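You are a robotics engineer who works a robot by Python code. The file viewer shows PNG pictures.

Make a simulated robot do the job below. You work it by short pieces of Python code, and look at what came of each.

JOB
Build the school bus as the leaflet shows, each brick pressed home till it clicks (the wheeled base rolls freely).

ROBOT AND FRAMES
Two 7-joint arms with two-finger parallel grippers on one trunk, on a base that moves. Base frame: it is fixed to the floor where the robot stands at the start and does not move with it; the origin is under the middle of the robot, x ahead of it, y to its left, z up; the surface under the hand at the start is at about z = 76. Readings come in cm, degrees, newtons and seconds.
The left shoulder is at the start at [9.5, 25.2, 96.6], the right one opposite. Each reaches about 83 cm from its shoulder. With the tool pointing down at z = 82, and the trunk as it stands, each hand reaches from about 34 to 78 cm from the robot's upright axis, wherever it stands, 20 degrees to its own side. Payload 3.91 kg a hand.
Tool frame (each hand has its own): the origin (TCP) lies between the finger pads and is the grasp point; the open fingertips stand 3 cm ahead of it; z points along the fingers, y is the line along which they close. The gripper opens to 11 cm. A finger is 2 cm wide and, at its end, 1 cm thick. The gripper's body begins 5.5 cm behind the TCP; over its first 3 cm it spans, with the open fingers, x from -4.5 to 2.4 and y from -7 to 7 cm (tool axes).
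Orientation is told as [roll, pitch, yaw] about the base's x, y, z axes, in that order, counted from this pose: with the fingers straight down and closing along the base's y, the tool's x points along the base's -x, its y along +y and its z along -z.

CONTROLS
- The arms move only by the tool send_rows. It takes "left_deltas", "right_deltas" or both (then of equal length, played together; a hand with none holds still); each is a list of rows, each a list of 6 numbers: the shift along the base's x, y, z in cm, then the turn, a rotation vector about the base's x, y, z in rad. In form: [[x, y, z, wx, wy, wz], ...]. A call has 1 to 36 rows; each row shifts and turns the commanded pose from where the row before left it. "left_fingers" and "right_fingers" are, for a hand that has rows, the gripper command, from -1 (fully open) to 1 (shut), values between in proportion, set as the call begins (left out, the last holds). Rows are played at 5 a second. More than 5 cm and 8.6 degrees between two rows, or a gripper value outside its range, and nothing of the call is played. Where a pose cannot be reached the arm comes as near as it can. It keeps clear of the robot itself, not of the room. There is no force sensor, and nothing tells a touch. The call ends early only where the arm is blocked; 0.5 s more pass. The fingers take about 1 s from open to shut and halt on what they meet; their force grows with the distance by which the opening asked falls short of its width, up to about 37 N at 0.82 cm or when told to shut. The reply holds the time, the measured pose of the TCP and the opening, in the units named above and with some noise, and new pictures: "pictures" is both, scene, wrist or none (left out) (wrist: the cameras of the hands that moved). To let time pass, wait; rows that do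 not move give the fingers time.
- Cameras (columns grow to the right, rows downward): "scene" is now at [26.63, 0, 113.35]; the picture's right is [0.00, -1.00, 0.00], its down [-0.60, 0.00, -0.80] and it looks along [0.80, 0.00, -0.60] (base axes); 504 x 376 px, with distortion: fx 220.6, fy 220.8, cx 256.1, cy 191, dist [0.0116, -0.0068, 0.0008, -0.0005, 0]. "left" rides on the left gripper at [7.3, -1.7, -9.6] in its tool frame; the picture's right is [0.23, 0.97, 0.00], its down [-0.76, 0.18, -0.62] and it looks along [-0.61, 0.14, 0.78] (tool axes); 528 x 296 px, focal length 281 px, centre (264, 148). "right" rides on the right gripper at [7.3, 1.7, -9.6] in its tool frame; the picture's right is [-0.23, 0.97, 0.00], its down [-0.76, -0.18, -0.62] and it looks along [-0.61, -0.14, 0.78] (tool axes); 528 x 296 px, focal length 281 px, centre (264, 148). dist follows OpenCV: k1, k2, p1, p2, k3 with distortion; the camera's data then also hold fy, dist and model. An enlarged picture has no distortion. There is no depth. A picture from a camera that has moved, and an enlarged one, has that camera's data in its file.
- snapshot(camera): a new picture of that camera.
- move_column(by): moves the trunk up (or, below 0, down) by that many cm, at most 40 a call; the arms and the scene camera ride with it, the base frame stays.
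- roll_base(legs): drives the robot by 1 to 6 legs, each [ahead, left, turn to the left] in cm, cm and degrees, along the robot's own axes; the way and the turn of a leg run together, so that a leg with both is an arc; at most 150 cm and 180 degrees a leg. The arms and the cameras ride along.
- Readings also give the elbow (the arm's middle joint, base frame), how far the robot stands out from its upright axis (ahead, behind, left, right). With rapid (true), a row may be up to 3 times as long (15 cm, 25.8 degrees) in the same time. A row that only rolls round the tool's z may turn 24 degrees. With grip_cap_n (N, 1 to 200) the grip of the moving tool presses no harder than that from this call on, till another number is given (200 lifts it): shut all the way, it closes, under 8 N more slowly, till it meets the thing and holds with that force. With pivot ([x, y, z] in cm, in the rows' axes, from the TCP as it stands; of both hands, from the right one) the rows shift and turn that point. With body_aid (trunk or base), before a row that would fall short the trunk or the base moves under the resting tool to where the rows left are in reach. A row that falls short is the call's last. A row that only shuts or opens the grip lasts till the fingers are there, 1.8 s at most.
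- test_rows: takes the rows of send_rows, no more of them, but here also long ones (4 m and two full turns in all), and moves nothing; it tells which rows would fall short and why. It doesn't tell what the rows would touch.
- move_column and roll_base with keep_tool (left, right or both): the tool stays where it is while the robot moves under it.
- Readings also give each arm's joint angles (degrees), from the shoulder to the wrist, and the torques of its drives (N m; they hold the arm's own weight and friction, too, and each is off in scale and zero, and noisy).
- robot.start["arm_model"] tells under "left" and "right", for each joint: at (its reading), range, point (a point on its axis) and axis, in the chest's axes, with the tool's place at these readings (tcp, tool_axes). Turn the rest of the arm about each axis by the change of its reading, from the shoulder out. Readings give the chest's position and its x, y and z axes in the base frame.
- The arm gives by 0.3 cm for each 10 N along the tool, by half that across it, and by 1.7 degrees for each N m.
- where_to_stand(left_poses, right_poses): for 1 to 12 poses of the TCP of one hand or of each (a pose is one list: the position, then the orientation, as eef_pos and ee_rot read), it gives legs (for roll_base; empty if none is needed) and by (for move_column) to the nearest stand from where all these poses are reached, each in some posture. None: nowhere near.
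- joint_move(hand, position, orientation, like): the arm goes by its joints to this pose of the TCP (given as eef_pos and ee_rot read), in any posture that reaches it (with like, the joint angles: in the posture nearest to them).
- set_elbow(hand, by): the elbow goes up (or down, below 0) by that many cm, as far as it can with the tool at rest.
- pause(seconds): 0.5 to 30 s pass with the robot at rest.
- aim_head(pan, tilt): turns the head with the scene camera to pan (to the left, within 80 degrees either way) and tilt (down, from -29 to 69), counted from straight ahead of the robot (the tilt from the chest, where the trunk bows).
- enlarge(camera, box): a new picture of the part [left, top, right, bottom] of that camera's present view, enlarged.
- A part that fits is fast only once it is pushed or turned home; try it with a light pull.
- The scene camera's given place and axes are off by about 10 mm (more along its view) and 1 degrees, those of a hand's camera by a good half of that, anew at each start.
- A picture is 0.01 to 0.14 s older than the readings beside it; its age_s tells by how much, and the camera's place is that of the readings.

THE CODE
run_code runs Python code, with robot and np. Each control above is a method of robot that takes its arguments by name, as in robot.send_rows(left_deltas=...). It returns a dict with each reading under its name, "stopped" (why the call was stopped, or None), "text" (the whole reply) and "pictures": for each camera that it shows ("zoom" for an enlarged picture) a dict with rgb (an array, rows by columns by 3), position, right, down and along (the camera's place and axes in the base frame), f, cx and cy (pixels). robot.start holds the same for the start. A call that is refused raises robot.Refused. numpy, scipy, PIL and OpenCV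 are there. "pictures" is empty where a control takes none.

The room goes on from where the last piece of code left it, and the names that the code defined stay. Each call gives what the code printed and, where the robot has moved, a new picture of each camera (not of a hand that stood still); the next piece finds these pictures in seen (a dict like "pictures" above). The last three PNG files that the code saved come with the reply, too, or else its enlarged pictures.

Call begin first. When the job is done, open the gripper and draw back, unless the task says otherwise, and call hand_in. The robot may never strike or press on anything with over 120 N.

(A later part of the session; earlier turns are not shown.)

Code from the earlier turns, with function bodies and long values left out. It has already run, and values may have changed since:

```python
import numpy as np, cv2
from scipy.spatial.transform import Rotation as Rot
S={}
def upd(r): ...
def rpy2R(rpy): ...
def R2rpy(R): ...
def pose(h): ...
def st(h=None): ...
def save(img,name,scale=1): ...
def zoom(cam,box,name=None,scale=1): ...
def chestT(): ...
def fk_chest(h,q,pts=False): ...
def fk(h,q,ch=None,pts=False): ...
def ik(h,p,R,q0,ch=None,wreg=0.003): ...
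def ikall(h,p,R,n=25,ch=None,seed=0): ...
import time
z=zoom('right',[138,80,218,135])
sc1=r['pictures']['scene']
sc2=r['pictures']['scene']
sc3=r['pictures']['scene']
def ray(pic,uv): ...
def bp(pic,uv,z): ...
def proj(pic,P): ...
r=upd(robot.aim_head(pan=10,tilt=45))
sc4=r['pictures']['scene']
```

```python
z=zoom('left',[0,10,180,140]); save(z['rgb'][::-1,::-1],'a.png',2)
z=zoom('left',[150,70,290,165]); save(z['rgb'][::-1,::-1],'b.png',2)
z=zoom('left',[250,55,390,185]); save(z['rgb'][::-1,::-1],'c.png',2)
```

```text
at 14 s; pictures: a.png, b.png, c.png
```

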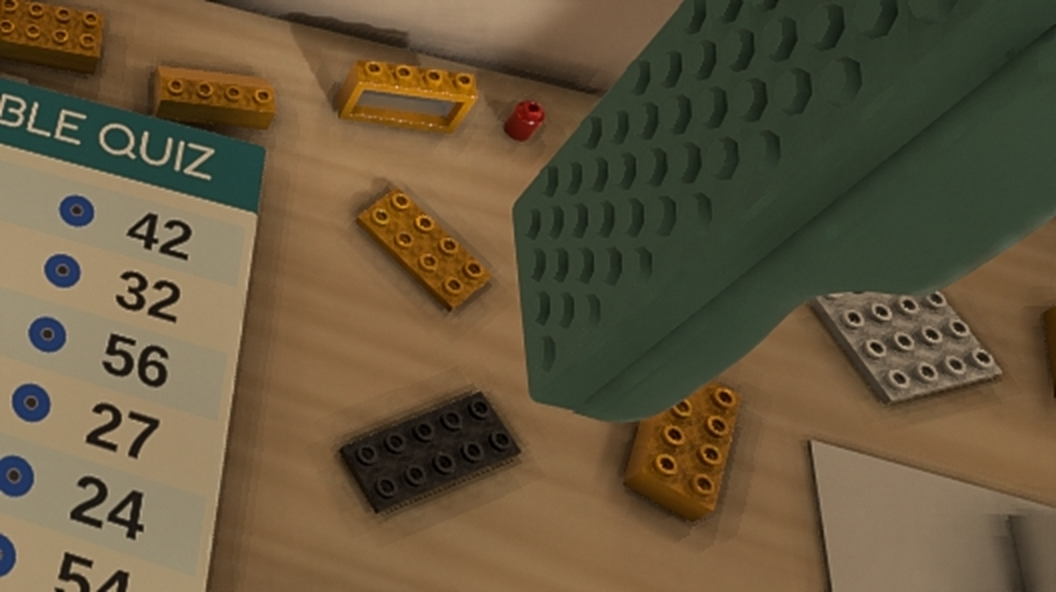

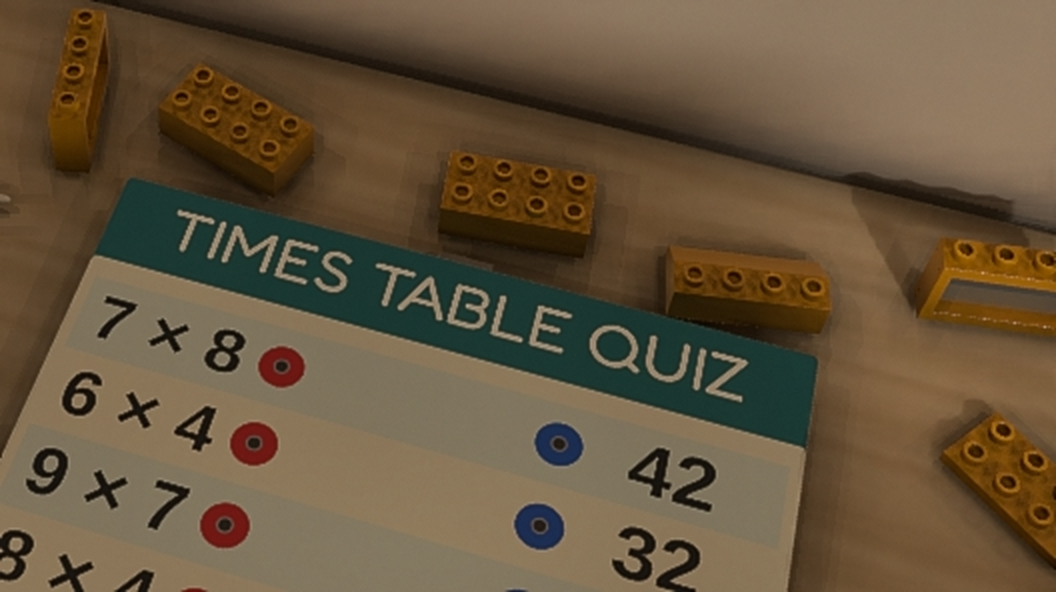

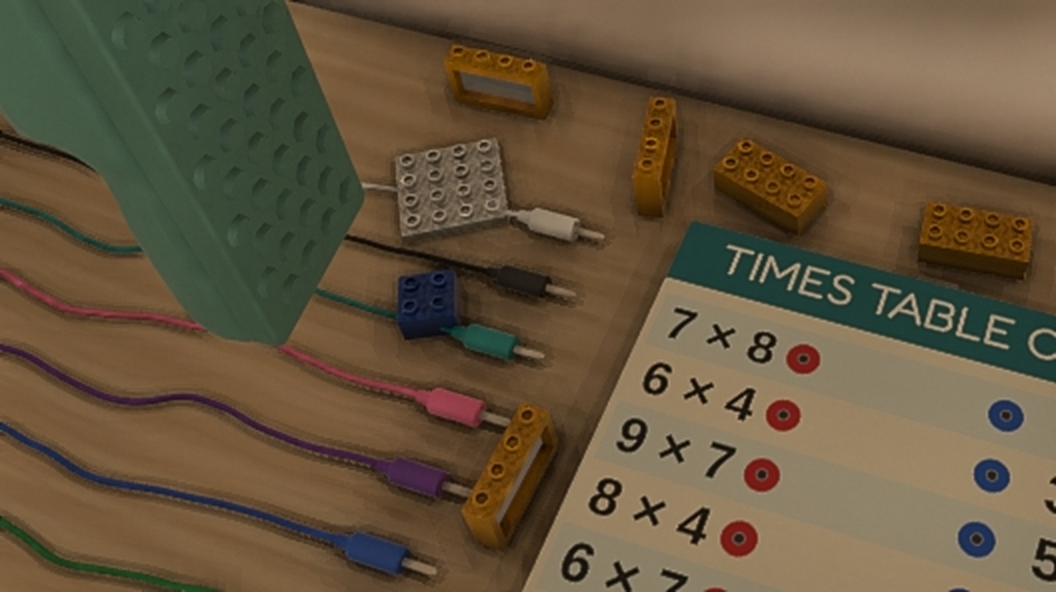

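```python
def mkrows(p0,R0_,p1,R1,step=3.0,rstep=7.0,nmin=1):
    d=np.array(p1,float)-p0; rv=Rot.from_matrix(R1@R0_.T).as_rotvec()
    n=int(max(nmin,np.ceil(np.linalg.norm(d)/step),np.ceil(np.degrees(np.linalg.norm(rv))/rstep)))
    return [list(map(float,np.r_[d/n,rv/n]))]*n
def send(h,rows,fingers=None,**kw):
    r=None
    for i in range(0,len(rows),36):
        a={h+'_deltas':rows[i:i+36]}
        if fingers is not None: a[h+'_fingers']=float(fingers)
        r=upd(robot.send_rows(**a,**kw))
        bad=[l for l in r['text'].split('\n') if ('reach' in l or 'block' in l or 'short' in l or 'stopp' in l)]
        if r['stopped'] or bad:
            print('!!',r['stopped'],bad); r['bad']=True; return r
    r['bad']=False
    return r
def goto(h,p=None,R=None,fingers=None,step=3.0,rstep=7.0,check=True,**kw):
    p0,R0_=pose(h)
    p=p0 if p is None else np.array(p,float); R=R0_ if R is None else (rpy2R(R) if np.ndim(R)==1 else R)
    rows=mkrows(p0,R0_,p,R,step,rstep)
    if check:
        tot=np.array(rows).sum(0)
        t=robot.test_rows(**{h+'_deltas':rows if len(rows)<=36 else [list(map(float,tot))]})['text']
        if 'short' in t: print('TEST:',t); raise RuntimeError('unreachable')
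    r=send(h,rows,fingers,**kw)
    if r['bad']: raise RuntimeError('move bad')
    return r
def snap(cam): return robot.snapshot(camera=cam)['pictures'][cam]
p0,R_=pose('left')
print(robot.test_rows(left_deltas=mkrows(p0,R_,[58,5,125],rpy2R([0,25,-30])))['text'])
print(robot.test_rows(left_deltas=mkrows(p0,R_,[60,5,122],rpy2R([0,15,-40])))['text'])
print(robot.test_rows(left_deltas=mkrows(p0,R_,[60,5,122],rpy2R([0,0,-40])))['text'])
print(robot.test_rows(left_deltas=mkrows(p0,R_,[62,10,115],rpy2R([0,0,-60])))['text'])
```

```text
left hand would fall short: row 4, 5, 6, 7, 8, 9, 10, 11 (row 4: joint 2, 6 at its end (1 is at the shoulder); short by 1.8 cm and 2.0 degrees; no clear posture reaches the last pose from here; it does with the base 20.0 cm ahead and 0.0 to the left; with body_aid the robot looks for a place from which the rows are in reach)
left hand would fall short: row 5, 6, 7, 8, 9, 10, 11, 12 (row 5: joint 2, 6 at its end (1 is at the shoulder); short by 2.7 cm and 3.0 degrees; no clear posture reaches the last pose from here; it does with the base 10.0 cm ahead and 0.0 to the left; it does with the tool turned by [2.0, -29.0, -5.0] degrees about the base axes; with body_aid the robot looks for a place from which the rows are in reach)
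left hand would fall short: row 5, 6, 7, 8, 9, 10, 11, 12 (row 5: joint 2 at its end (1 is at the shoulder); short by 0.7 cm and 1.0 degrees; another posture of the arm reaches the last pose; with body_aid the robot looks for a place from which the rows are in reach)
left hand would fall short: row 6, 7, 8, 9, 10, 11, 12 (row 6: joint 2 at its end (1 is at the shoulder); short by 0.9 cm and 2.0 degrees; another posture of the arm reaches the last pose; with body_aid the robot looks for a place from which the rows are in reach)
at 14 s; pictures: scene
```

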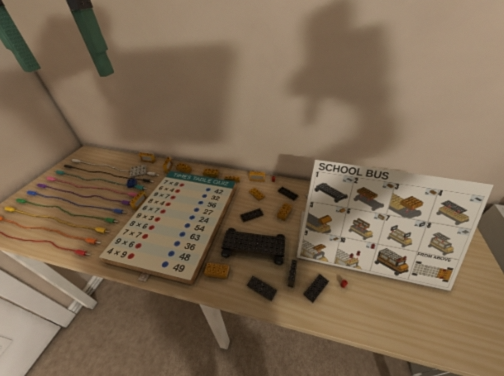

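```python
for p,rp in (([50,22,122],[0,0,0]),([55,15,115],[0,0,-40]),([60,8,112],[0,0,-60]),([55,10,100],[0,0,0]),([50,10,85],[0,0,0]),([50,10,85],[0,0,90]),([50,10,85],[0,0,-90])):
    print(p,rp)
    for o in ikall('left',p,rpy2R(rp),n=10): print('   ',o[0].round(0),round(o[2]),o[3].round(0))
for p,rp in (([40,-40,125],[0,0,0]),([25,-45,120],[0,0,0])):
    print(p,rp)
    for o in ikall('right',p,rpy2R(rp),n=10): print('   ',o[0].round(0),round(o[2]),o[3].round(0))
```

```text
[50, 22, 122] [0, 0, 0]
    [ 135.   38.  -99.   87.  -68.   99. -130.] 16 [ 28.  43. 135.]
    [-36. 144.  67.  87. 119. -92.  46.] 3 [ 27.  42. 138.]
    [ -36.  145.   66.   87.  -60.   92. -134.] 2 [ 27.  42. 139.]
[55, 15, 115] [0, 0, -40]
    [ 123.   26.  -96.   76.  -76.   95. -169.] 3 [ 33.  37. 131.]
    [ 150.   10. -146.   76.  -33.   69.  172.] 0 [ 29.  29. 143.]
[60, 8, 112] [0, 0, -60]
    [116.   9. -91.  53.  97. -96. -15.] 19 [ 36.  27. 127.]
    [ 123.    8. -108.   53.  -67.   88.  163.] 9 [ 35.  27. 131.]
[55, 10, 100] [0, 0, 0]
    [ 109.   20. -100.   77.  -86.   82. -124.] 33 [ 36.  34. 123.]
    [107.  20. -96.  77.  92. -85.  56.] 30 [ 36.  34. 122.]
[50, 10, 85] [0, 0, 0]
    [  92.   22. -100.   82. -101.   73. -117.] 42 [ 34.  35. 114.]
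    [ 87.  22. -93.  82.  73. -78.  62.] 37 [ 33.  35. 111.]
    [  80.   22.  -82.   82. -114.   84. -120.] 31 [ 32.  35. 108.]
    [  56.    9.  -41.   82.   32. -107.   40.] 8 [26. 28. 98.]
    [  49.   -1.  -25.   82.   13. -112.   27.] 3 [23. 23. 95.]
[50, 10, 85] [0, 0, 90]
    [  91.   22.  -99.   82. -102.   74.  -27.] 41 [ 34.  35. 113.]
    [ 80.  22. -81.  82.  66. -85. 149.] 23 [ 32.  35. 108.]
    [ 67.  18. -62.  82.  52. -96. 143.] 19 [ 29.  33. 103.]
    [  48.   -3.  -23.   82.   10. -112.  115.] 3 [23. 22. 95.]
    [ 44. -21.  -1.  82. 160. 110. -86.] 2 [20. 13. 96.]
[50, 10, 85] [0, 0, -90]
    [ 79.  22. -81.  82.  65. -85. -31.] 30 [ 32.  35. 108.]
    [  86.   22.  -91.   82. -108.   79.  152.] 20 [ 33.  35. 111.]
    [  50.    1.  -28.   82.   17. -111.  -60.] 4 [24. 24. 96.]
    [ 44. -22.   0.  82. 159. 110.  93.] 1 [20. 13. 96.]
[40, -40, 125] [0, 0, 0]
    [ -2. 124.  34. 101. 124. -94.  28.] 21 [ 12. -52. 140.]
    [  -4.  122.   37.  101.  -58.   96. -151.] 19 [ 12. -52. 139.]
    [ 141.   67.  -94.  101.  -71.  114. -142.] 1 [ 16. -55. 131.]
    [162. -23. 121. 101.  42.  80. 121.] 0 [ 23. -15. 147.]
[25, -45, 120] [0, 0, 0]
    [  57.  117.  -20.  127.  -60.   95. -155.] 17 [ -4. -55. 135.]
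    [ 54. 121. -20. 127. 122. -91.  22.] 17 [ -4. -54. 137.]
    [ 122.  -20.   68.  127. -118. -101. -113.] 3 [ 34. -16. 131.]
    [157. -23. 101. 127.  46.  73.  88.] 0 [ 24. -15. 146.]
at 14 s; pictures: none, as the robot has not moved
```

```python
r=upd(robot.joint_move(hand='left',position=[52,22,120],orientation=[0,0,0],like=[130,35,-99,87,108,-97,52])); print(r['text'])
```

```text
time_s: 20.8
left_eef_pos: [52.06, 22.11, 120.0]
left_ee_rot: [-0.1, 0.1, 0.1]
left_grip_width: 11.03
left_joint angles: [129.1, 36.5, -94.2, 84.1, 107.1, -100.8, 48.5]
left_joint torques: [18.4, -2.07, 7.15, -1.77, 0.09, 0.04, 0.03]
left_elbow: [30.09, 42.57, 132.25]
right_eef_pos: [39.65, -24.87, 133.51]
right_ee_rot: [0.1, -0.1, -0.1]
right_grip_width: 0.01
right_joint angles: [145.0, 45.3, -86.8, 96.0, -57.7, 115.6, -121.0]
right_joint torques: [14.18, -5.89, 5.98, -3.21, -0.07, 0.04, -0.03]
right_elbow: [23.68, -46.84, 137.75]
trunk travel left (down, up): [-47.5, 3.9]
robot x, y, heading: [-0.0, -0.15, 0.3]
stands out: [57.3, 28.0, 49.6, 53.7]
chest position: [1.77, 0.03, 122.33]
chest axes: [[0.9572, 0.0, -0.2896], [0.0, 1.0, 0.0], [0.2896, 0.0, 0.9572]]
head pan, tilt: [9.9, 45.0]
at 21 s; pictures: scene, left
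```

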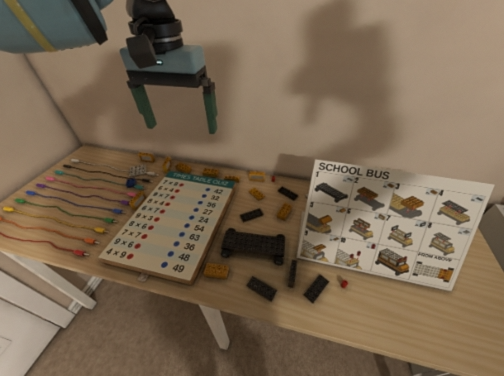

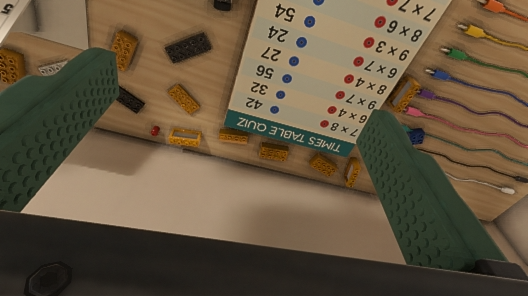

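```python
r=goto('left',[66,18,106],[0,0,-85]); st('left')
L1=snap('left'); save(L1['rgb'][::-1,::-1],'a.png',2)
```

```text
left [65.83, 17.76, 105.97] [0.2, -0.2, -85.5] w 11.03 q [109.1, 9.4, -92.9, 33.6, 93.8, -91.2, -61.4] elb [36.66, 27.65, 123.96]
t 23.8 stopped None
at 24 s; pictures: scene, left, a.png
```

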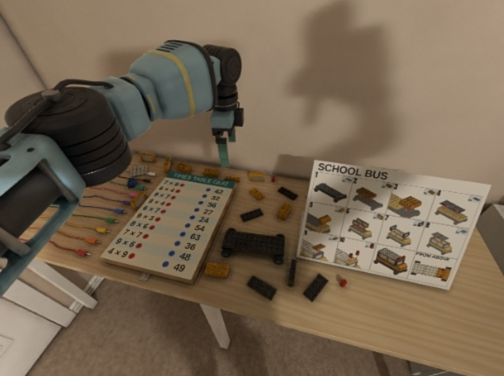

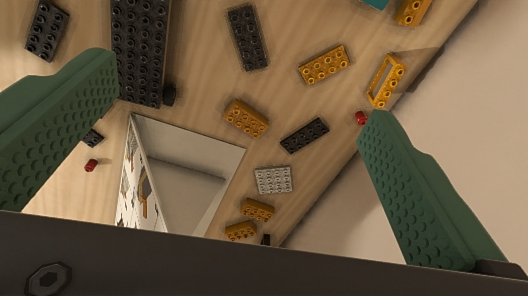

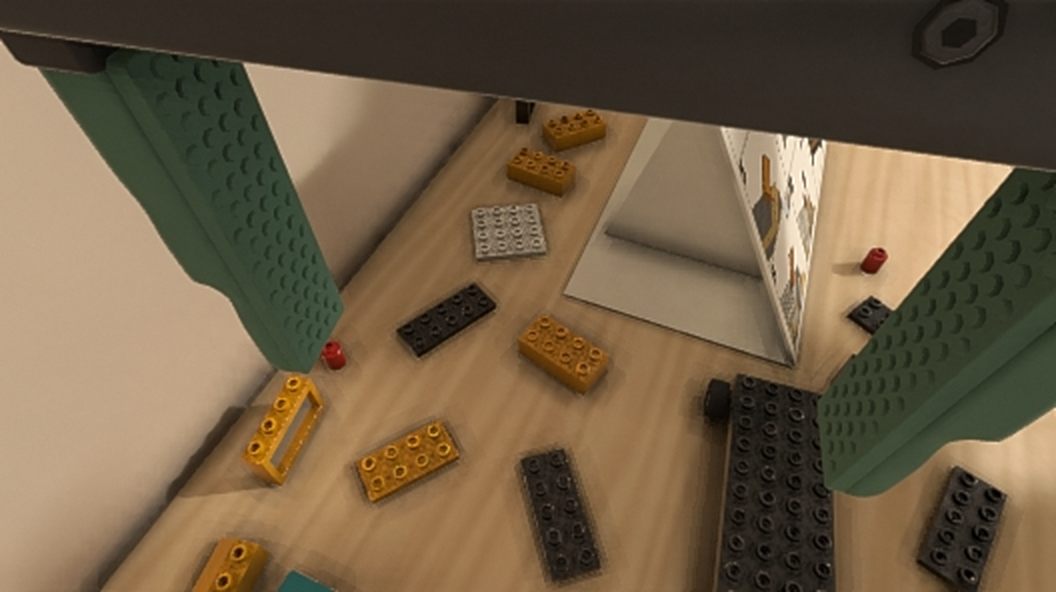

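```python
def mosaic(cam,box,s=3):
    W,H=(504,376) if cam=='scene' else (528,296)
    x0,y0,x1,y1=[int(round(b)) for b in box]; x0=max(x0,0);y0=max(y0,0);x1=min(x1,W);y1=min(y1,H)
    tw,th=int(W/s),int(H/s)
    nx=max(1,int(np.ceil((x1-x0-2)/(tw-2)))); ny=max(1,int(np.ceil((y1-y0-2)/(th-2))))
    xs=np.linspace(x0,x1-tw,nx) if nx>1 else [np.clip((x0+x1-tw)/2,0,W-tw)]
    ys=np.linspace(y0,y1-th,ny) if ny>1 else [np.clip((y0+y1-th)/2,0,H-th)]
    tiles=[zoom(cam,[round(x),round(y),round(x)+tw,round(y)+th]) for y in ys for x in xs]
    if len(tiles)==1: out=dict(tiles[0])
    else:
        t0=tiles[0]; f=t0['f']
        offs=[(t0['cx']-t['cx']*f/t['f'],t0['cy']-t['cy']*f/t['f']) for t in tiles]
        CW=int(max(o[0] for o in offs)+t0['rgb'].shape[1]); CH=int(max(o[1] for o in offs)+t0['rgb'].shape[0])
        acc=np.zeros((CH,CW,3),np.float32); wa=np.zeros((CH,CW),np.float32)
        for t,o in zip(tiles,offs):
            M=np.array([[f/t['f'],0,o[0]],[0,f/t['f'],o[1]]]); h,w=t['rgb'].shape[:2]
            wt=np.minimum.outer(np.minimum(np.arange(h),np.arange(h)[::-1]),np.minimum(np.arange(w),np.arange(w)[::-1])).astype(np.float32).clip(0,6)+1e-3
            wv=cv2.warpAffine(wt,M,(CW,CH)); acc+=cv2.warpAffine(t['rgb'].astype(np.float32),M,(CW,CH),flags=cv2.INTER_CUBIC,borderMode=cv2.BORDER_REPLICATE)*wv[...,None]; wa+=wv
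        out=dict(t0); out['rgb']=(acc/np.maximum(wa,1e-6)[...,None]).clip(0,255).astype(np.uint8)
    out['cam']=cam
    return out
t0=time.time()
z=zoom('left',[100,50,188,99]); print({a:(b if a!='rgb' else b.shape) for a,b in z.items()},time.time()-t0)
z=zoom('left',[100,50,276,148]); print({a:(b if a!='rgb' else b.shape) for a,b in z.items()},time.time()-t0)
print({a:(b if a!='rgb' else b.shape) for a,b in L1.items()})
m=mosaic('left',[100,0,420,260],3); print(m['rgb'].shape,time.time()-t0); save(m['rgb'][::-1,::-1],'a.png'); L1m=m
```

```text
{'position': array([ 63.59,  24.84, 115.42]), 'right': array([0.9529, 0.3034, 0.0016]), 'down': array([ 0.2358, -0.7439,  0.6253]), 'along': array([ 0.1908, -0.5955, -0.7804]), 'f': 1686.9, 'cx': 984.0, 'cy': 589.0, 'age_s': 0.121, 'rgb': (296, 528, 3)} 0.4569859504699707
{'position': array([ 63.59,  24.84, 115.42]), 'right': array([0.9529, 0.3034, 0.0016]), 'down': array([ 0.2358, -0.7439,  0.6253]), 'along': array([ 0.1908, -0.5955, -0.7804]), 'f': 843.5, 'cx': 492.0, 'cy': 295.0, 'age_s': 0.121, 'rgb': (296, 528, 3)} 0.8529195785522461
{'position': array([ 63.59,  24.84, 115.42]), 'right': array([0.9529, 0.3034, 0.0016]), 'down': array([ 0.2358, -0.7439,  0.6253]), 'along': array([ 0.1908, -0.5955, -0.7804]), 'f': 281.2, 'cx': 264.0, 'cy': 148.0, 'age_s': 0.121, 'rgb': (296, 528, 3)}
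(781, 960, 3) 4.059934377670288
at 24 s; pictures: a.png
```

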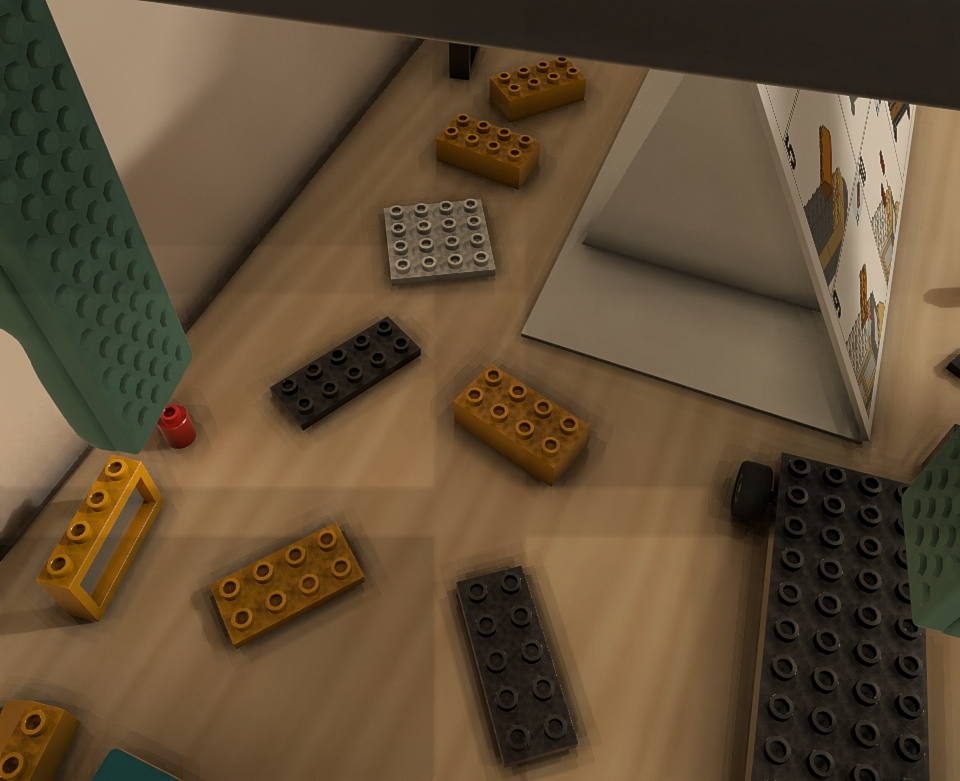

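```python
def tri(obs):
    A=np.zeros((3,3)); b=np.zeros(3)
    for pic,uv in obs:
        d=ray(pic,uv)[0]; d/=np.linalg.norm(d); M=np.eye(3)-np.outer(d,d); A+=M; b+=M@pic['position']
    X=np.linalg.solve(A,b); return X,[np.round(proj(p,X)[0]-uv,1) for p,uv in obs]
sc0=robot.start['pictures']['scene']
print('leaf TL',tri([(sc0,(291,102)),(sc4,(315,160))]))
print('leaf BL',tri([(sc0,(283,271)),(sc4,(297.5,257)),(sc2,(281.5,165))]))
H,W=L1m['rgb'].shape[:2]
def fl(uv,pic): 
    H,W=pic['rgb'].shape[:2]; return np.array([W,H])-np.array(uv,float)
for n,uv,z in [('standBL',(522,335),76),('standFL',(866,442),76),('standB2',(645,72),76),('ribfoot',(584,243),76.3),('wall',(420,42),76),('wall',(190,328),76),('wall',(0,555),76),
   ('Y5',(487,137),78.3),('Y6',(537,77),78.3),('BW2 foot',(460,78),76),('W1',(440,237),77),('K',(338,365),77),('Y',(520,412),78.3),('K',(515,660),77),('YP',(287,578),77),('red',(172,412),78.3),('win',(88,516),80.2)]:
    print(n,bp(L1m,fl(uv,L1m),z).round(1))
```

```text
leaf TL (array([ 65.49974758,  -5.87173651, 102.89121269]), [array([-0.2, -0. ]), array([0.1, 0. ])])
leaf BL (array([49.73921538, -4.82848554, 78.30669735]), [array([ 0.1, -1.2]), array([-0.6,  0.2]), array([0.8, 0.5])])
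standBL [70.2 -6.4 76. ]
standFL [50.4 -4.8 76. ]
standB2 [ 68.  -35.4  76. ]
ribfoot [ 68.3 -14.8  76.3]
wall [ 86.6 -34.   76. ]
wall [89.5 -0.8 76. ]
wall [91.2 15.  76. ]
Y5 [ 76.8 -20.9  78.3]
Y6 [ 75.3 -28.8  78.3]
BW2 foot [ 81.8 -30.2  76. ]
W1 [ 77.2 -11.8  77. ]
K [79.4 -0.3 77. ]
Y [68.5  0.5 78.3]
K [65.4 12.5 77. ]
YP [76.7 12.1 77. ]
red [86.   6.1 78.3]
win [85.6 13.2 80.2]
at 24 s; pictures: none, as the robot has not moved
```

```python
r=upd(robot.aim_head(pan=0,tilt=69)); sc5=r['pictures']['scene']; save(sc5,'a.png',2); print(sc5['position'],sc5['along'])
r=upd(robot.aim_head(pan=-70,tilt=69)); sc6=r['pictures']['scene']; save(sc6,'b.png',2)
print(robot.where_to_stand(left_poses=[[86,13,81,0,0,0]])['text'])
print(robot.where_to_stand(left_poses=[[76,-29,81,0,0,0]])['text'])
print(robot.where_to_stand(left_poses=[[88,62,81,0,0,0]])['text'])
```

```text
[1.2070e+01 1.0000e-02 1.3634e+02] [ 3.641e-01  7.000e-04 -9.314e-01]
legs: [[30.0, -15.0, 0.0]]
by: -10.0
legs: [[30.0, -22.5, 0.0]]
by: -10.0
legs: [[37.5, 60.0, 0.0]]
by: -10.0
at 27 s; pictures: scene, a.png, b.png
```

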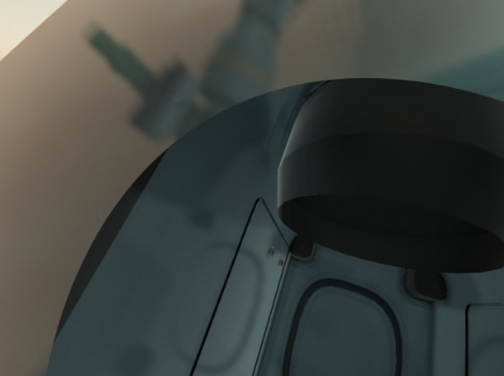

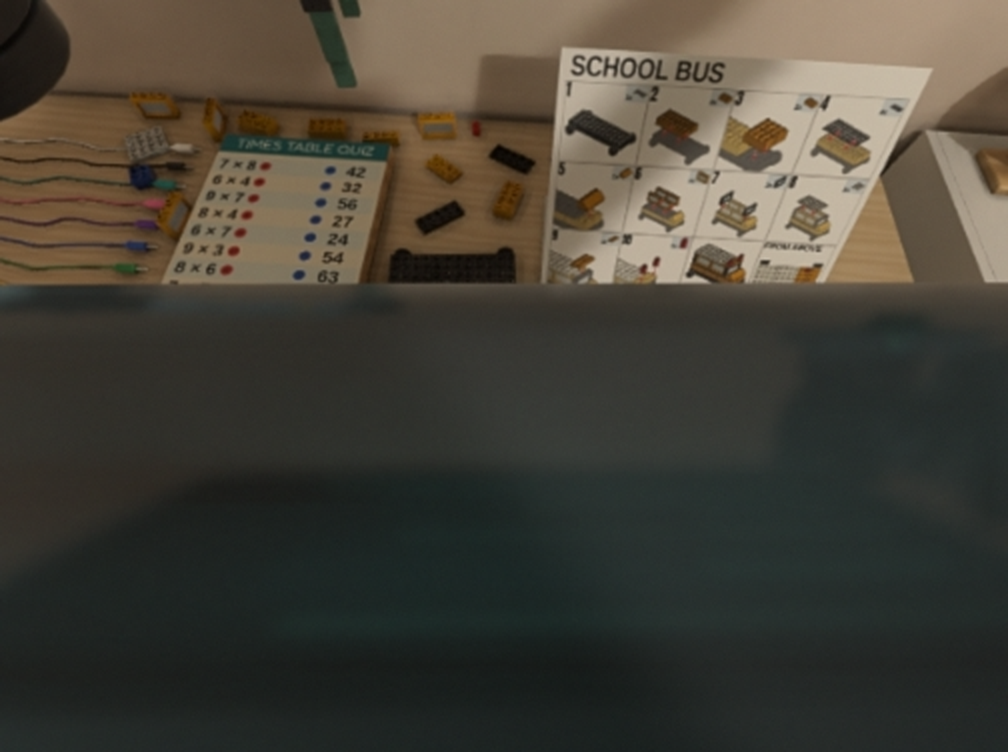

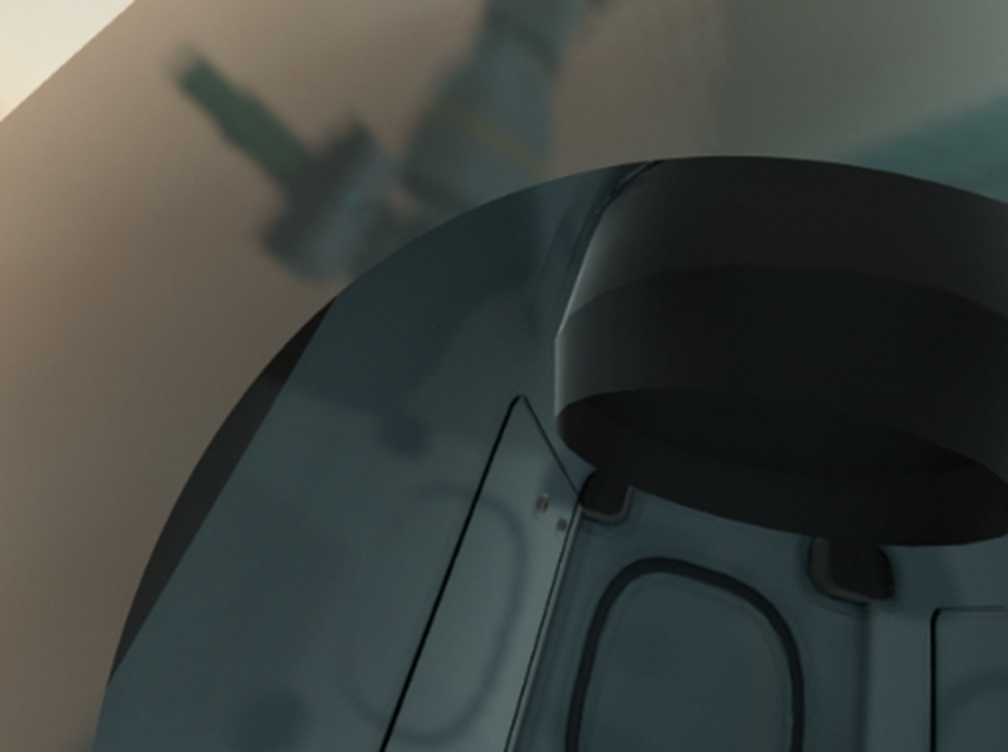

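```python
r=upd(robot.aim_head(pan=0,tilt=45))
r=goto('right',[36,-32,112],[0,0,130],fingers=-1); st('right')
Rb=snap('right'); save(Rb['rgb'][::-1,::-1],'a.png',2)
```

```text
TEST: right hand would fall short: row 9, 10, 11, 12, 13, 14, 15, 16, 17, 18, 19 (row 9: joint 6, 7 at its end (1 is at the shoulder); short by 1.0 cm and 6.0 degrees; another posture of the arm reaches the last pose; with body_aid the robot looks for a place from which the rows are in reach)
Traceback (most recent call last):
  File "code19", line 3, in <module>
    r=goto('right',[36,-32,112],[0,0,130],fingers=-1); st('right')
  File "code12", line 24, in goto
    if 'short' in t: print('TEST:',t); raise RuntimeError('unreachable')
                                       ^^^^^^^^^^^^^^^^^^^^^^^^^^^^^^^^^
RuntimeError: unreachable
at 29 s; pictures: scene
```

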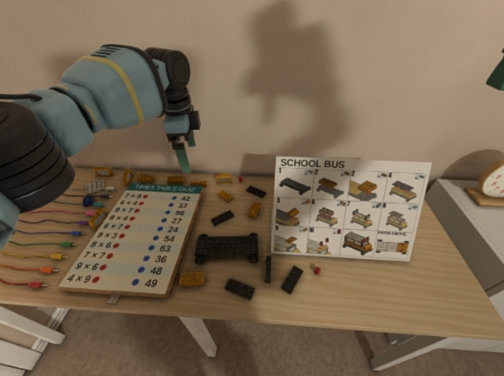

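```python
r=goto('right',[36,-32,120],[0,0,-115],fingers=-1); st('right')
r=goto('right',[33,-38,108],[0,0,135]); st('right')
Rb=snap('right'); save(Rb['rgb'][::-1,::-1],'a.png',2)
```

```text
right [36.05, -32.05, 119.97] [0.0, 0.0, -114.9] w 10.97 q [149.8, 65.7, -109.7, 119.7, -64.8, 99.5, -12.1] elb [15.72, -54.29, 132.67]
t 32.6 stopped None
right [32.98, -38.11, 108.09] [0.1, 0.1, 135.0] w 10.97 q [140.5, 83.0, -117.4, 129.6, -82.3, 93.0, 90.8] elb [9.63, -58.1, 124.97]
t 36.3 stopped None
at 36 s; pictures: scene, right, a.png
```

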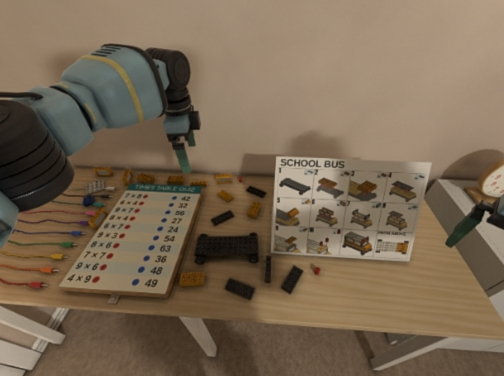

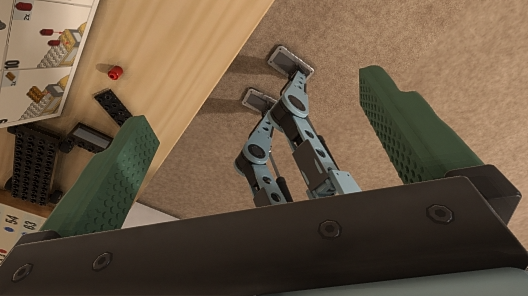

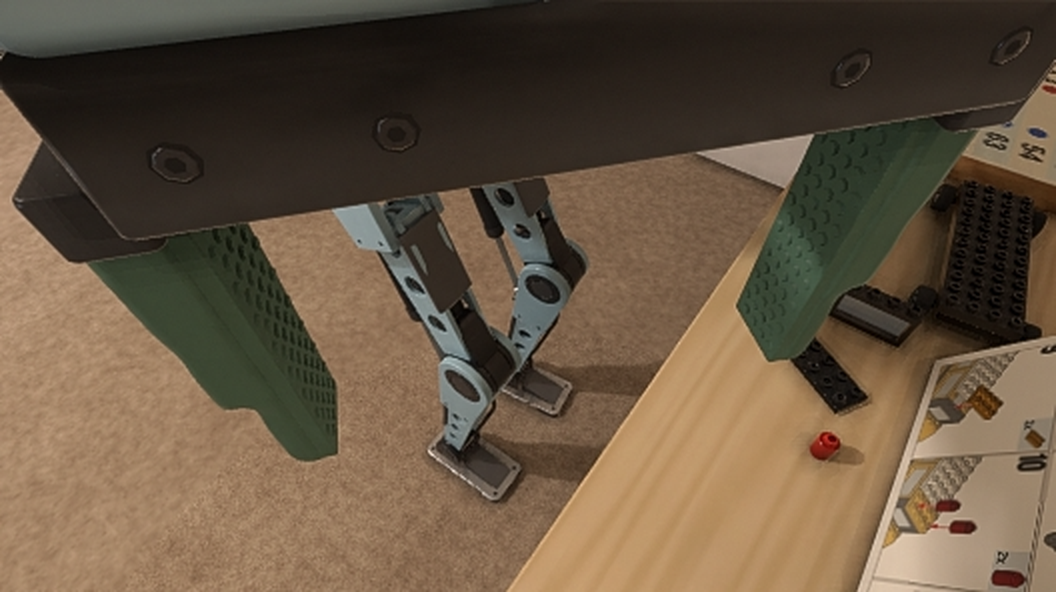

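```python
def Rt(axis,deg): return Rot.from_rotvec(np.radians(deg)*np.array(axis,float)/np.linalg.norm(axis)).as_matrix()
Rr=rpy2R([0,0,105])@Rt([0,1,0],-25)
print(Rr[:,2])
r=goto('right',[22,-42,104],Rr); st('right')
Rb2=snap('right'); save(Rb2['rgb'][::-1,::-1],'a.png',2)
```

```text
[-0.10938165  0.40821789 -0.90630779]
right [22.1, -41.81, 103.91] [-0.3, -24.9, 105.0] w 10.97 q [139.1, 114.3, -116.2, 131.1, -71.8, 98.9, 98.8] elb [-5.19, -56.41, 115.15]
t 38.0 stopped None
at 38 s; pictures: scene, right, a.png
```

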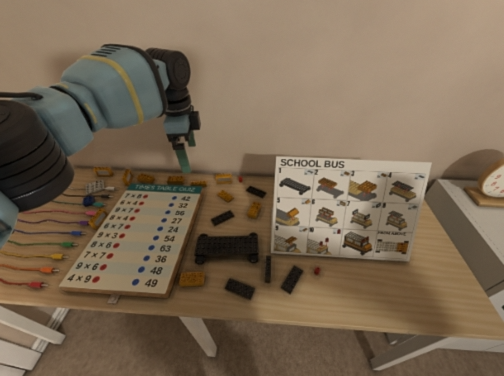

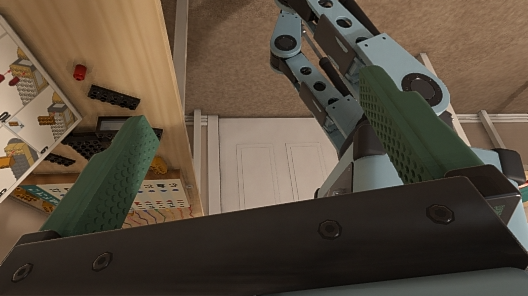

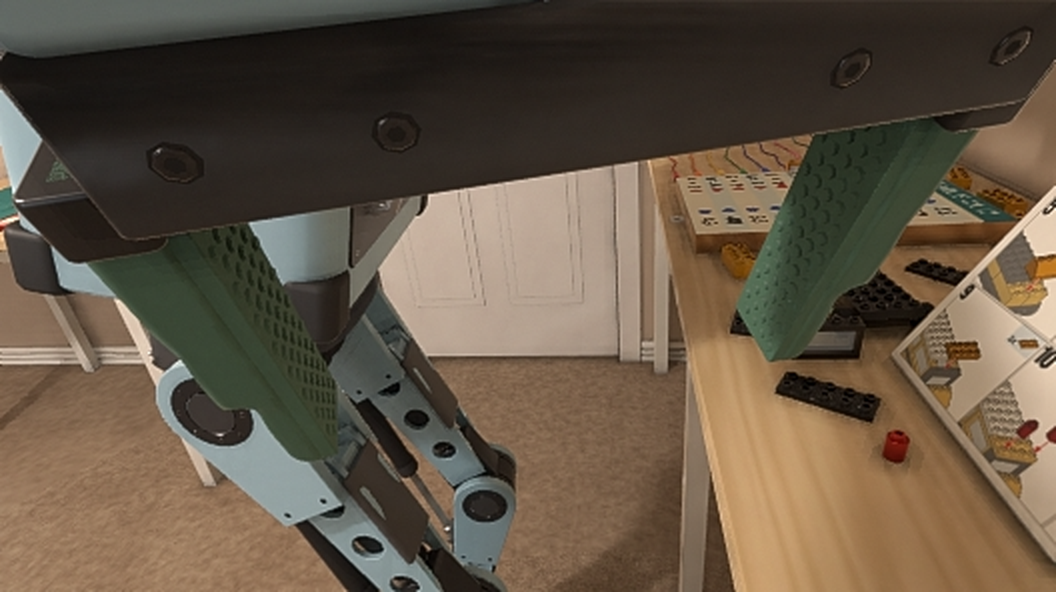

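```python
def bpy(pic,uv,y):
    d=ray(pic,uv)[0]; return pic['position']+d*(y-pic['position'][1])/d[1]
for n,uv,y in [('knee L front',(517,480),10),('thigh L',(455,405),10),('thigh L top',(410,335),10),('pelvis',(378,275),5),('pelvis2',(345,340),-10),('belly',(428,205),0),('hip R',(212,412),-15),('thigh R',(420,520),-8),('thigh R top',(365,445),-8)]:
    print(n,bpy(Rb2,fl(np.array(uv)/2,Rb2),y).round(1))
print('toe',bp(Rb,fl(np.array((520,470))/2,Rb),2).round(1),bp(Rb,fl(np.array((570,390))/2,Rb),2).round(1))
print('table edge',bp(Rb2,fl(np.array((733,590))/2,Rb2),76).round(1),bp(Rb2,fl(np.array((675,300))/2,Rb2),76).round(1))
print('leg foot',tri([(sc4,(224,347)),(sc2,(208,298))]), bp(sc4,(224,347),0), bp(sc2,(208,298),0))
sc7=snap('scene'); print(bp(sc7,(211,356),0),bp(sc7,(373,367),0))
print('table leg top',bp(Rb2,fl(np.array((688,400))/2,Rb2),74).round(1))
```

```text
knee L front [12.2 10.  46.4]
thigh L [ 4.8 10.  61. ]
thigh L top [ 0.6 10.  72.8]
pelvis [ 0.2  5.  83.9]
pelvis2 [  1.7 -10.   84.4]
belly [ 8.8  0.  93.3]
hip R [ -9.6 -15.   80.7]
thigh R [ 3.5 -8.  58.8]
thigh R top [-0.4 -8.  70.2]
toe [11.3 -6.8  2. ] [10.9 15.4  2. ]
table edge [ 31.6 -29.1  76. ] [34.8  9.7 76. ]
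leg foot (array([37.61268457, 23.42564783, -8.70552009]), [array([0.1, 0.3]), array([-0.2, -0.3])]) [36.41063293 22.23819292  0.        ] [36.53801727 21.60875888  0.        ]
[35.87771849 23.02864734  0.        ] [ 31.52616981 -58.09079247   0.        ]
table leg top [33.1 -7.4 74. ]
at 38 s; pictures: none, as the robot has not moved
```

```python
r=goto('right',[24,-44,112],[0,0,170]); st('right')
r=goto('left',[56,16,108],[0,0,-40])
r=upd(robot.move_column(by=-12)); print(r['text'])
```

```text
right [23.92, -43.97, 112.13] [0.5, -0.2, 170.0] w 10.97 q [137.2, 103.5, -96.7, 136.7, -77.4, 111.6, 45.9] elb [-0.73, -58.08, 119.34]
t 40.4 stopped None
time_s: 45.7
left_eef_pos: [56.04, 16.05, 96.03]
left_ee_rot: [-0.2, -0.1, -39.8]
left_grip_width: 11.03
left_joint angles: [106.2, 26.9, -59.3, 88.5, 76.0, -113.2, 15.7]
left_joint torques: [19.84, -0.27, 7.08, 1.73, -0.02, 0.06, -0.02]
left_elbow: [37.84, 38.01, 103.87]
right_eef_pos: [23.98, -44.11, 100.13]
right_ee_rot: [0.4, -0.1, 170.1]
right_grip_width: 10.97
right_joint angles: [86.8, 122.1, -45.3, 141.3, -67.7, 86.5, 35.2]
right_joint torques: [1.42, 4.5, 5.54, -3.12, -0.24, -0.03, 0.0]
right_elbow: [-4.91, -54.62, 119.94]
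trunk travel left (down, up): [-36.0, 15.4]
robot x, y, heading: [-0.0, -0.15, 0.3]
stands out: [61.5, 30.4, 45.9, 62.2]
chest position: [5.28, 0.07, 110.48]
chest axes: [[0.8649, 0.0, -0.5019], [0.0, 1.0, 0.0], [0.5019, 0.0, 0.8649]]
head pan, tilt: [0.0, 44.9]
at 46 s; pictures: scene, right, left
```

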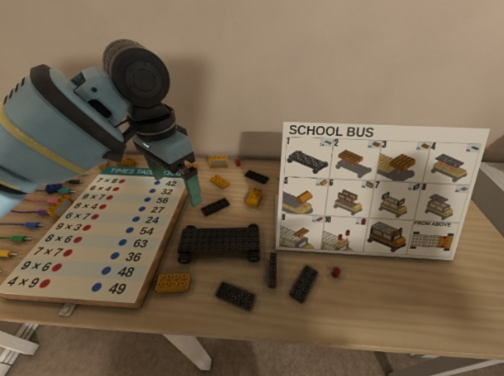

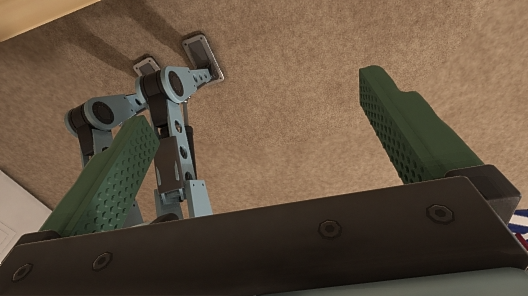

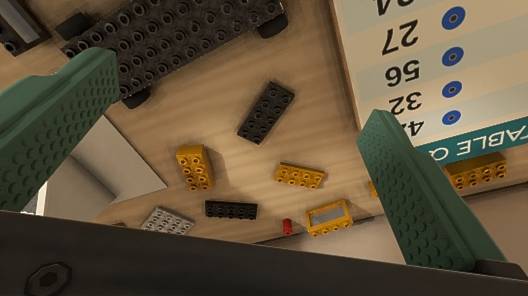

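```python
r=upd(robot.set_elbow(hand='left',by=10)); st('left')
def camR(pic): 
    M=np.c_[pic['right'],pic['down'],pic['along']]; u,_,vt=np.linalg.svd(M); return u@vt
NOM={}
for h in ['left','right']:
    pic=robot.start['pictures'][h]; p=np.array(robot.start[h+'_eef_pos']); R=rpy2R(robot.start[h+'_ee_rot'])
    NOM[h]=(R.T@(pic['position']-p),R.T@camR(pic)); print(NOM[h][0].round(2),NOM[h][1].round(4))
def view_pose(h,target,dist,R,px=(250,100)):
    d=NOM[h][1]@np.array([(px[0]-264)/281.2,(px[1]-148)/281.2,1]); d/=np.linalg.norm(d)
    return np.array(target,float)-R@(d*dist+NOM[h][0])
def capture(h,P,s=None,margin=8,maxs=5):
    base=snap(h); uv=proj(base,P); lo=np.maximum(uv.min(0)-margin,0); hi=np.minimum(uv.max(0)+margin,[528,240])
    if s is None: s=float(np.clip(1.9*min(528/(hi[0]-lo[0]),296/(hi[1]-lo[1])),2,maxs))
    m=mosaic(h,np.r_[lo,hi],s); m['tp'],m['tR']=pose(h); m['base']=base
    return m
def boxpts(c,hx,hy,z0,z1): return np.array([[c[0]+a*hx,c[1]+b*hy,z] for a in(-1,1) for b in(-1,1) for z in(z0,z1)])
bc=np.array([54.5,7.5,79])
views=[(0,0,0,24),(-45,0,0,22),(-90,0,0,26),(-135,0,0,24),(30,0,0,28),(-60,0,20,22),(-20,15,-10,24),(-90,-15,15,30),(-170,0,0,26),(-30,0,0,34)]
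for yaw,tx,ty,d in views:
    R=rpy2R([0,0,yaw])@Rt([1,0,0],tx)@Rt([0,1,0],ty); p=view_pose('left',bc,d,R)
    q,e,m=ik('left',p,R,np.array(S['left_joint angles']))
    print(yaw,tx,ty,d,p.round(1),q.round(),round(e,2))
```

```text
left [56.07, 16.02, 96.05] [-0.2, 0.0, -39.8] w 11.03 q [128.1, 31.7, -92.2, 88.4, 96.9, -92.1, 17.0] elb [36.68, 40.14, 113.47]
t 47.3 stopped None
[ 7.27 -1.71 -9.39] [[ 2.284e-01 -7.609e-01 -6.074e-01]
 [ 9.736e-01  1.784e-01  1.426e-01]
 [-1.000e-04 -6.239e-01  7.815e-01]]
[ 7.2   1.89 -9.64] [[-0.2246 -0.7627 -0.6065]
 [ 0.9745 -0.175  -0.1408]
 [ 0.0013 -0.6226  0.7825]]
0 0 0 24 [50.2  7.7 90.6] [124.  24. -95.  98.  93. -86.  73.] 0.0
-45 0 0 22 [52.4 10.1 88.8] [122.  26. -95.  95.  91. -86.  23.] 0.0
-90 0 0 26 [54.6 12.7 92.3] [125.  28. -94.  91.  95. -88. -28.] 0.0
-135 0 0 24 [57.7 10.4 90.6] [123.  22. -94.  80.  93. -87. -77.] 0.0
30 0 0 28 [49.1  4.4 94.1] [129.  19. -94.  96.  98. -88. 106.] 0.0
-60 0 20 22 [54.9  7.5 89.4] [ 127.    7. -106.   68.  102.  -99.   -1.] 0.0
-20 15 -10 24 [49.7 12.4 89.3] [111.  42. -83. 110.  87. -76.  48.] 0.0
-90 -15 15 30 [49.6 10.1 96.5] [ 138.   22. -102.  106.   88.  -94.   -5.] 0.0
-170 0 0 26 [59.7  8.3 92.3] [ 124.   16.  -93.   72.   94.  -89. -115.] 0.0
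-30 0 0 34 [46.4 11.7 99.3] [134.  32. -92. 108. 103. -92.  45.] 0.0
at 47 s; pictures: scene
```

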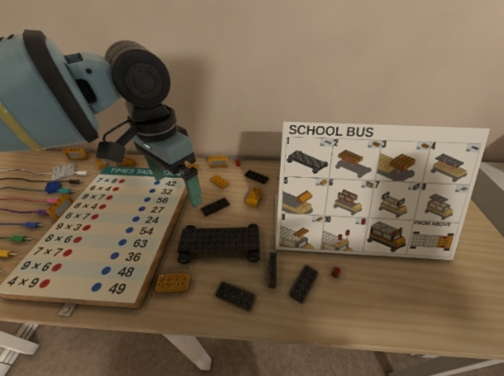

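```python
for h in ['left','right']:
    pic=snap(h); p,R=pose(h); NOM[h]=(R.T@(pic['position']-p),R.T@camR(pic)); print(NOM[h][0].round(2),NOM[h][1].round(4))
# obstacle model
TA=np.radians(-4.1); Tx=np.array([np.cos(TA),np.sin(TA),0]); Ty=np.array([-np.sin(TA),np.cos(TA),0])
WALLP=np.array([89.4,0,76.])
LF=dict(o=np.array([50.4,-4.8,76.]),top=np.array([65.5,-5.9,103.]),w=43.)
def d_leaf(P):
    P=np.atleast_2d(P); a=LF['top']-LF['o']; L=np.linalg.norm(a); a=a/L; b=-Ty; d=P-LF['o']
    s=np.clip(d@a,0,L); t=np.clip(d@b,0,LF['w'])
    return np.linalg.norm(d-s[:,None]*a-t[:,None]*b,axis=1)
def body_spheres(h,q,ch=None,width=11):
    p,R,P=fk(h,q,ch,True); sp=[]
    for t in np.linspace(0,1,8): sp.append((P[3]*(1-t)+P[5]*t,6.5-1.5*t,'fore'))
    for t in np.linspace(0.3,1,5): sp.append((P[1]*(1-t)+P[3]*t,7,'upper'))
    sp.append((P[5],6.5,'wrist'))
    for z in(-15,-12): sp.append((p+R@[0,0,z],5.0,'flange'))
    for y in(-5.5,-2,2,5.5):
        for x in(-3,0.9):
            for z in(-7,-9.5): sp.append((p+R@[x,y,z],1.8,'body'))
    sp.append((p+R@(NOM[h][0]+[0.5,0,-1.2]),3.2,'cam'))
    for sgn in(-1,1):
        for z in(2.5,1,-1,-3,-5): sp.append((p+R@[0,sgn*(width/2+(0.5 if z>0 else 1)),z],1.0 if z>0 else 1.4,'finger'))
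    return sp
def clearance(h,q,ch=None,width=11):
    sp=body_spheres(h,q,ch,width); C=np.array([s[0] for s in sp]); rr=np.array([s[1] for s in sp])
    dl=d_leaf(C)-rr; dw=(WALLP-C)@Tx-rr
    return (round(dl.min(),1),sp[dl.argmin()][2]),(round(dw.min(),1),sp[dw.argmin()][2])
bpts=boxpts(bc,4,10.5,79,79.5)
CAL=[]
for yaw,tx,ty,d in views[:5]:
    R=rpy2R([0,0,yaw])@Rt([1,0,0],tx)@Rt([0,1,0],ty); p=view_pose('left',bc,d,R)
    q,e,m=ik('left',p,R,np.array(S['left_joint angles'])); cl=clearance('left',q); print(cl)
    if cl[0][0]<2: continue
    goto('left',p,R); upd(robot.pause(seconds=0.5)); st('left')
    CAL.append(capture('left',bpts,s=3))
save(CAL[0],'a.png'); save(CAL[2],'b.png')
```

```text
[ 7.26 -1.79 -9.56] [[ 2.284e-01 -7.610e-01 -6.072e-01]
 [ 9.736e-01  1.790e-01  1.418e-01]
 [ 8.000e-04 -6.235e-01  7.818e-01]]
[ 7.19  1.62 -9.54] [[-0.2269 -0.7618 -0.6068]
 [ 0.9739 -0.1784 -0.1403]
 [-0.0014 -0.6228  0.7824]]
((np.float64(8.2), 'finger'), (np.float64(33.1), 'wrist'))
left [50.21, 7.77, 90.41] [-0.1, 0.0, -0.1] w 11.03 q [123.4, 24.7, -94.8, 98.3, 92.6, -86.2, 73.4] elb [38.56, 36.68, 111.38]
t 49.5 stopped None
((np.float64(11.6), 'body'), (np.float64(29.9), 'body'))
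left [52.35, 10.39, 88.59] [0.0, 0.1, -45.0] w 11.03 q [122.2, 26.9, -95.6, 95.0, 91.4, -85.2, 23.0] elb [38.16, 37.69, 110.25]
t 51.7 stopped None
((np.float64(13.9), 'body'), (np.float64(27.7), 'finger'))
left [54.75, 12.78, 92.1] [0.2, -0.1, -89.8] w 11.03 q [125.0, 28.6, -93.9, 91.1, 94.1, -88.1, -27.5] elb [37.78, 38.37, 112.06]
t 54.1 stopped None
((np.float64(8.4), 'body'), (np.float64(25.4), 'cam'))
left [57.71, 10.24, 90.39] [0.0, -0.1, -135.2] w 11.03 q [120.9, 21.8, -92.6, 80.1, 91.5, -88.0, -76.9] elb [39.24, 35.1, 110.59]
t 56.3 stopped None
((np.float64(6.6), 'finger'), (np.float64(33.2), 'body'))
left [49.25, 4.31, 94.16] [0.1, 0.0, 30.2] w 11.03 q [130.0, 19.5, -95.9, 96.8, 98.9, -86.5, 106.7] elb [39.04, 33.32, 114.56]
t 62.2 stopped None
at 62 s; pictures: scene, left, a.png, b.png
```

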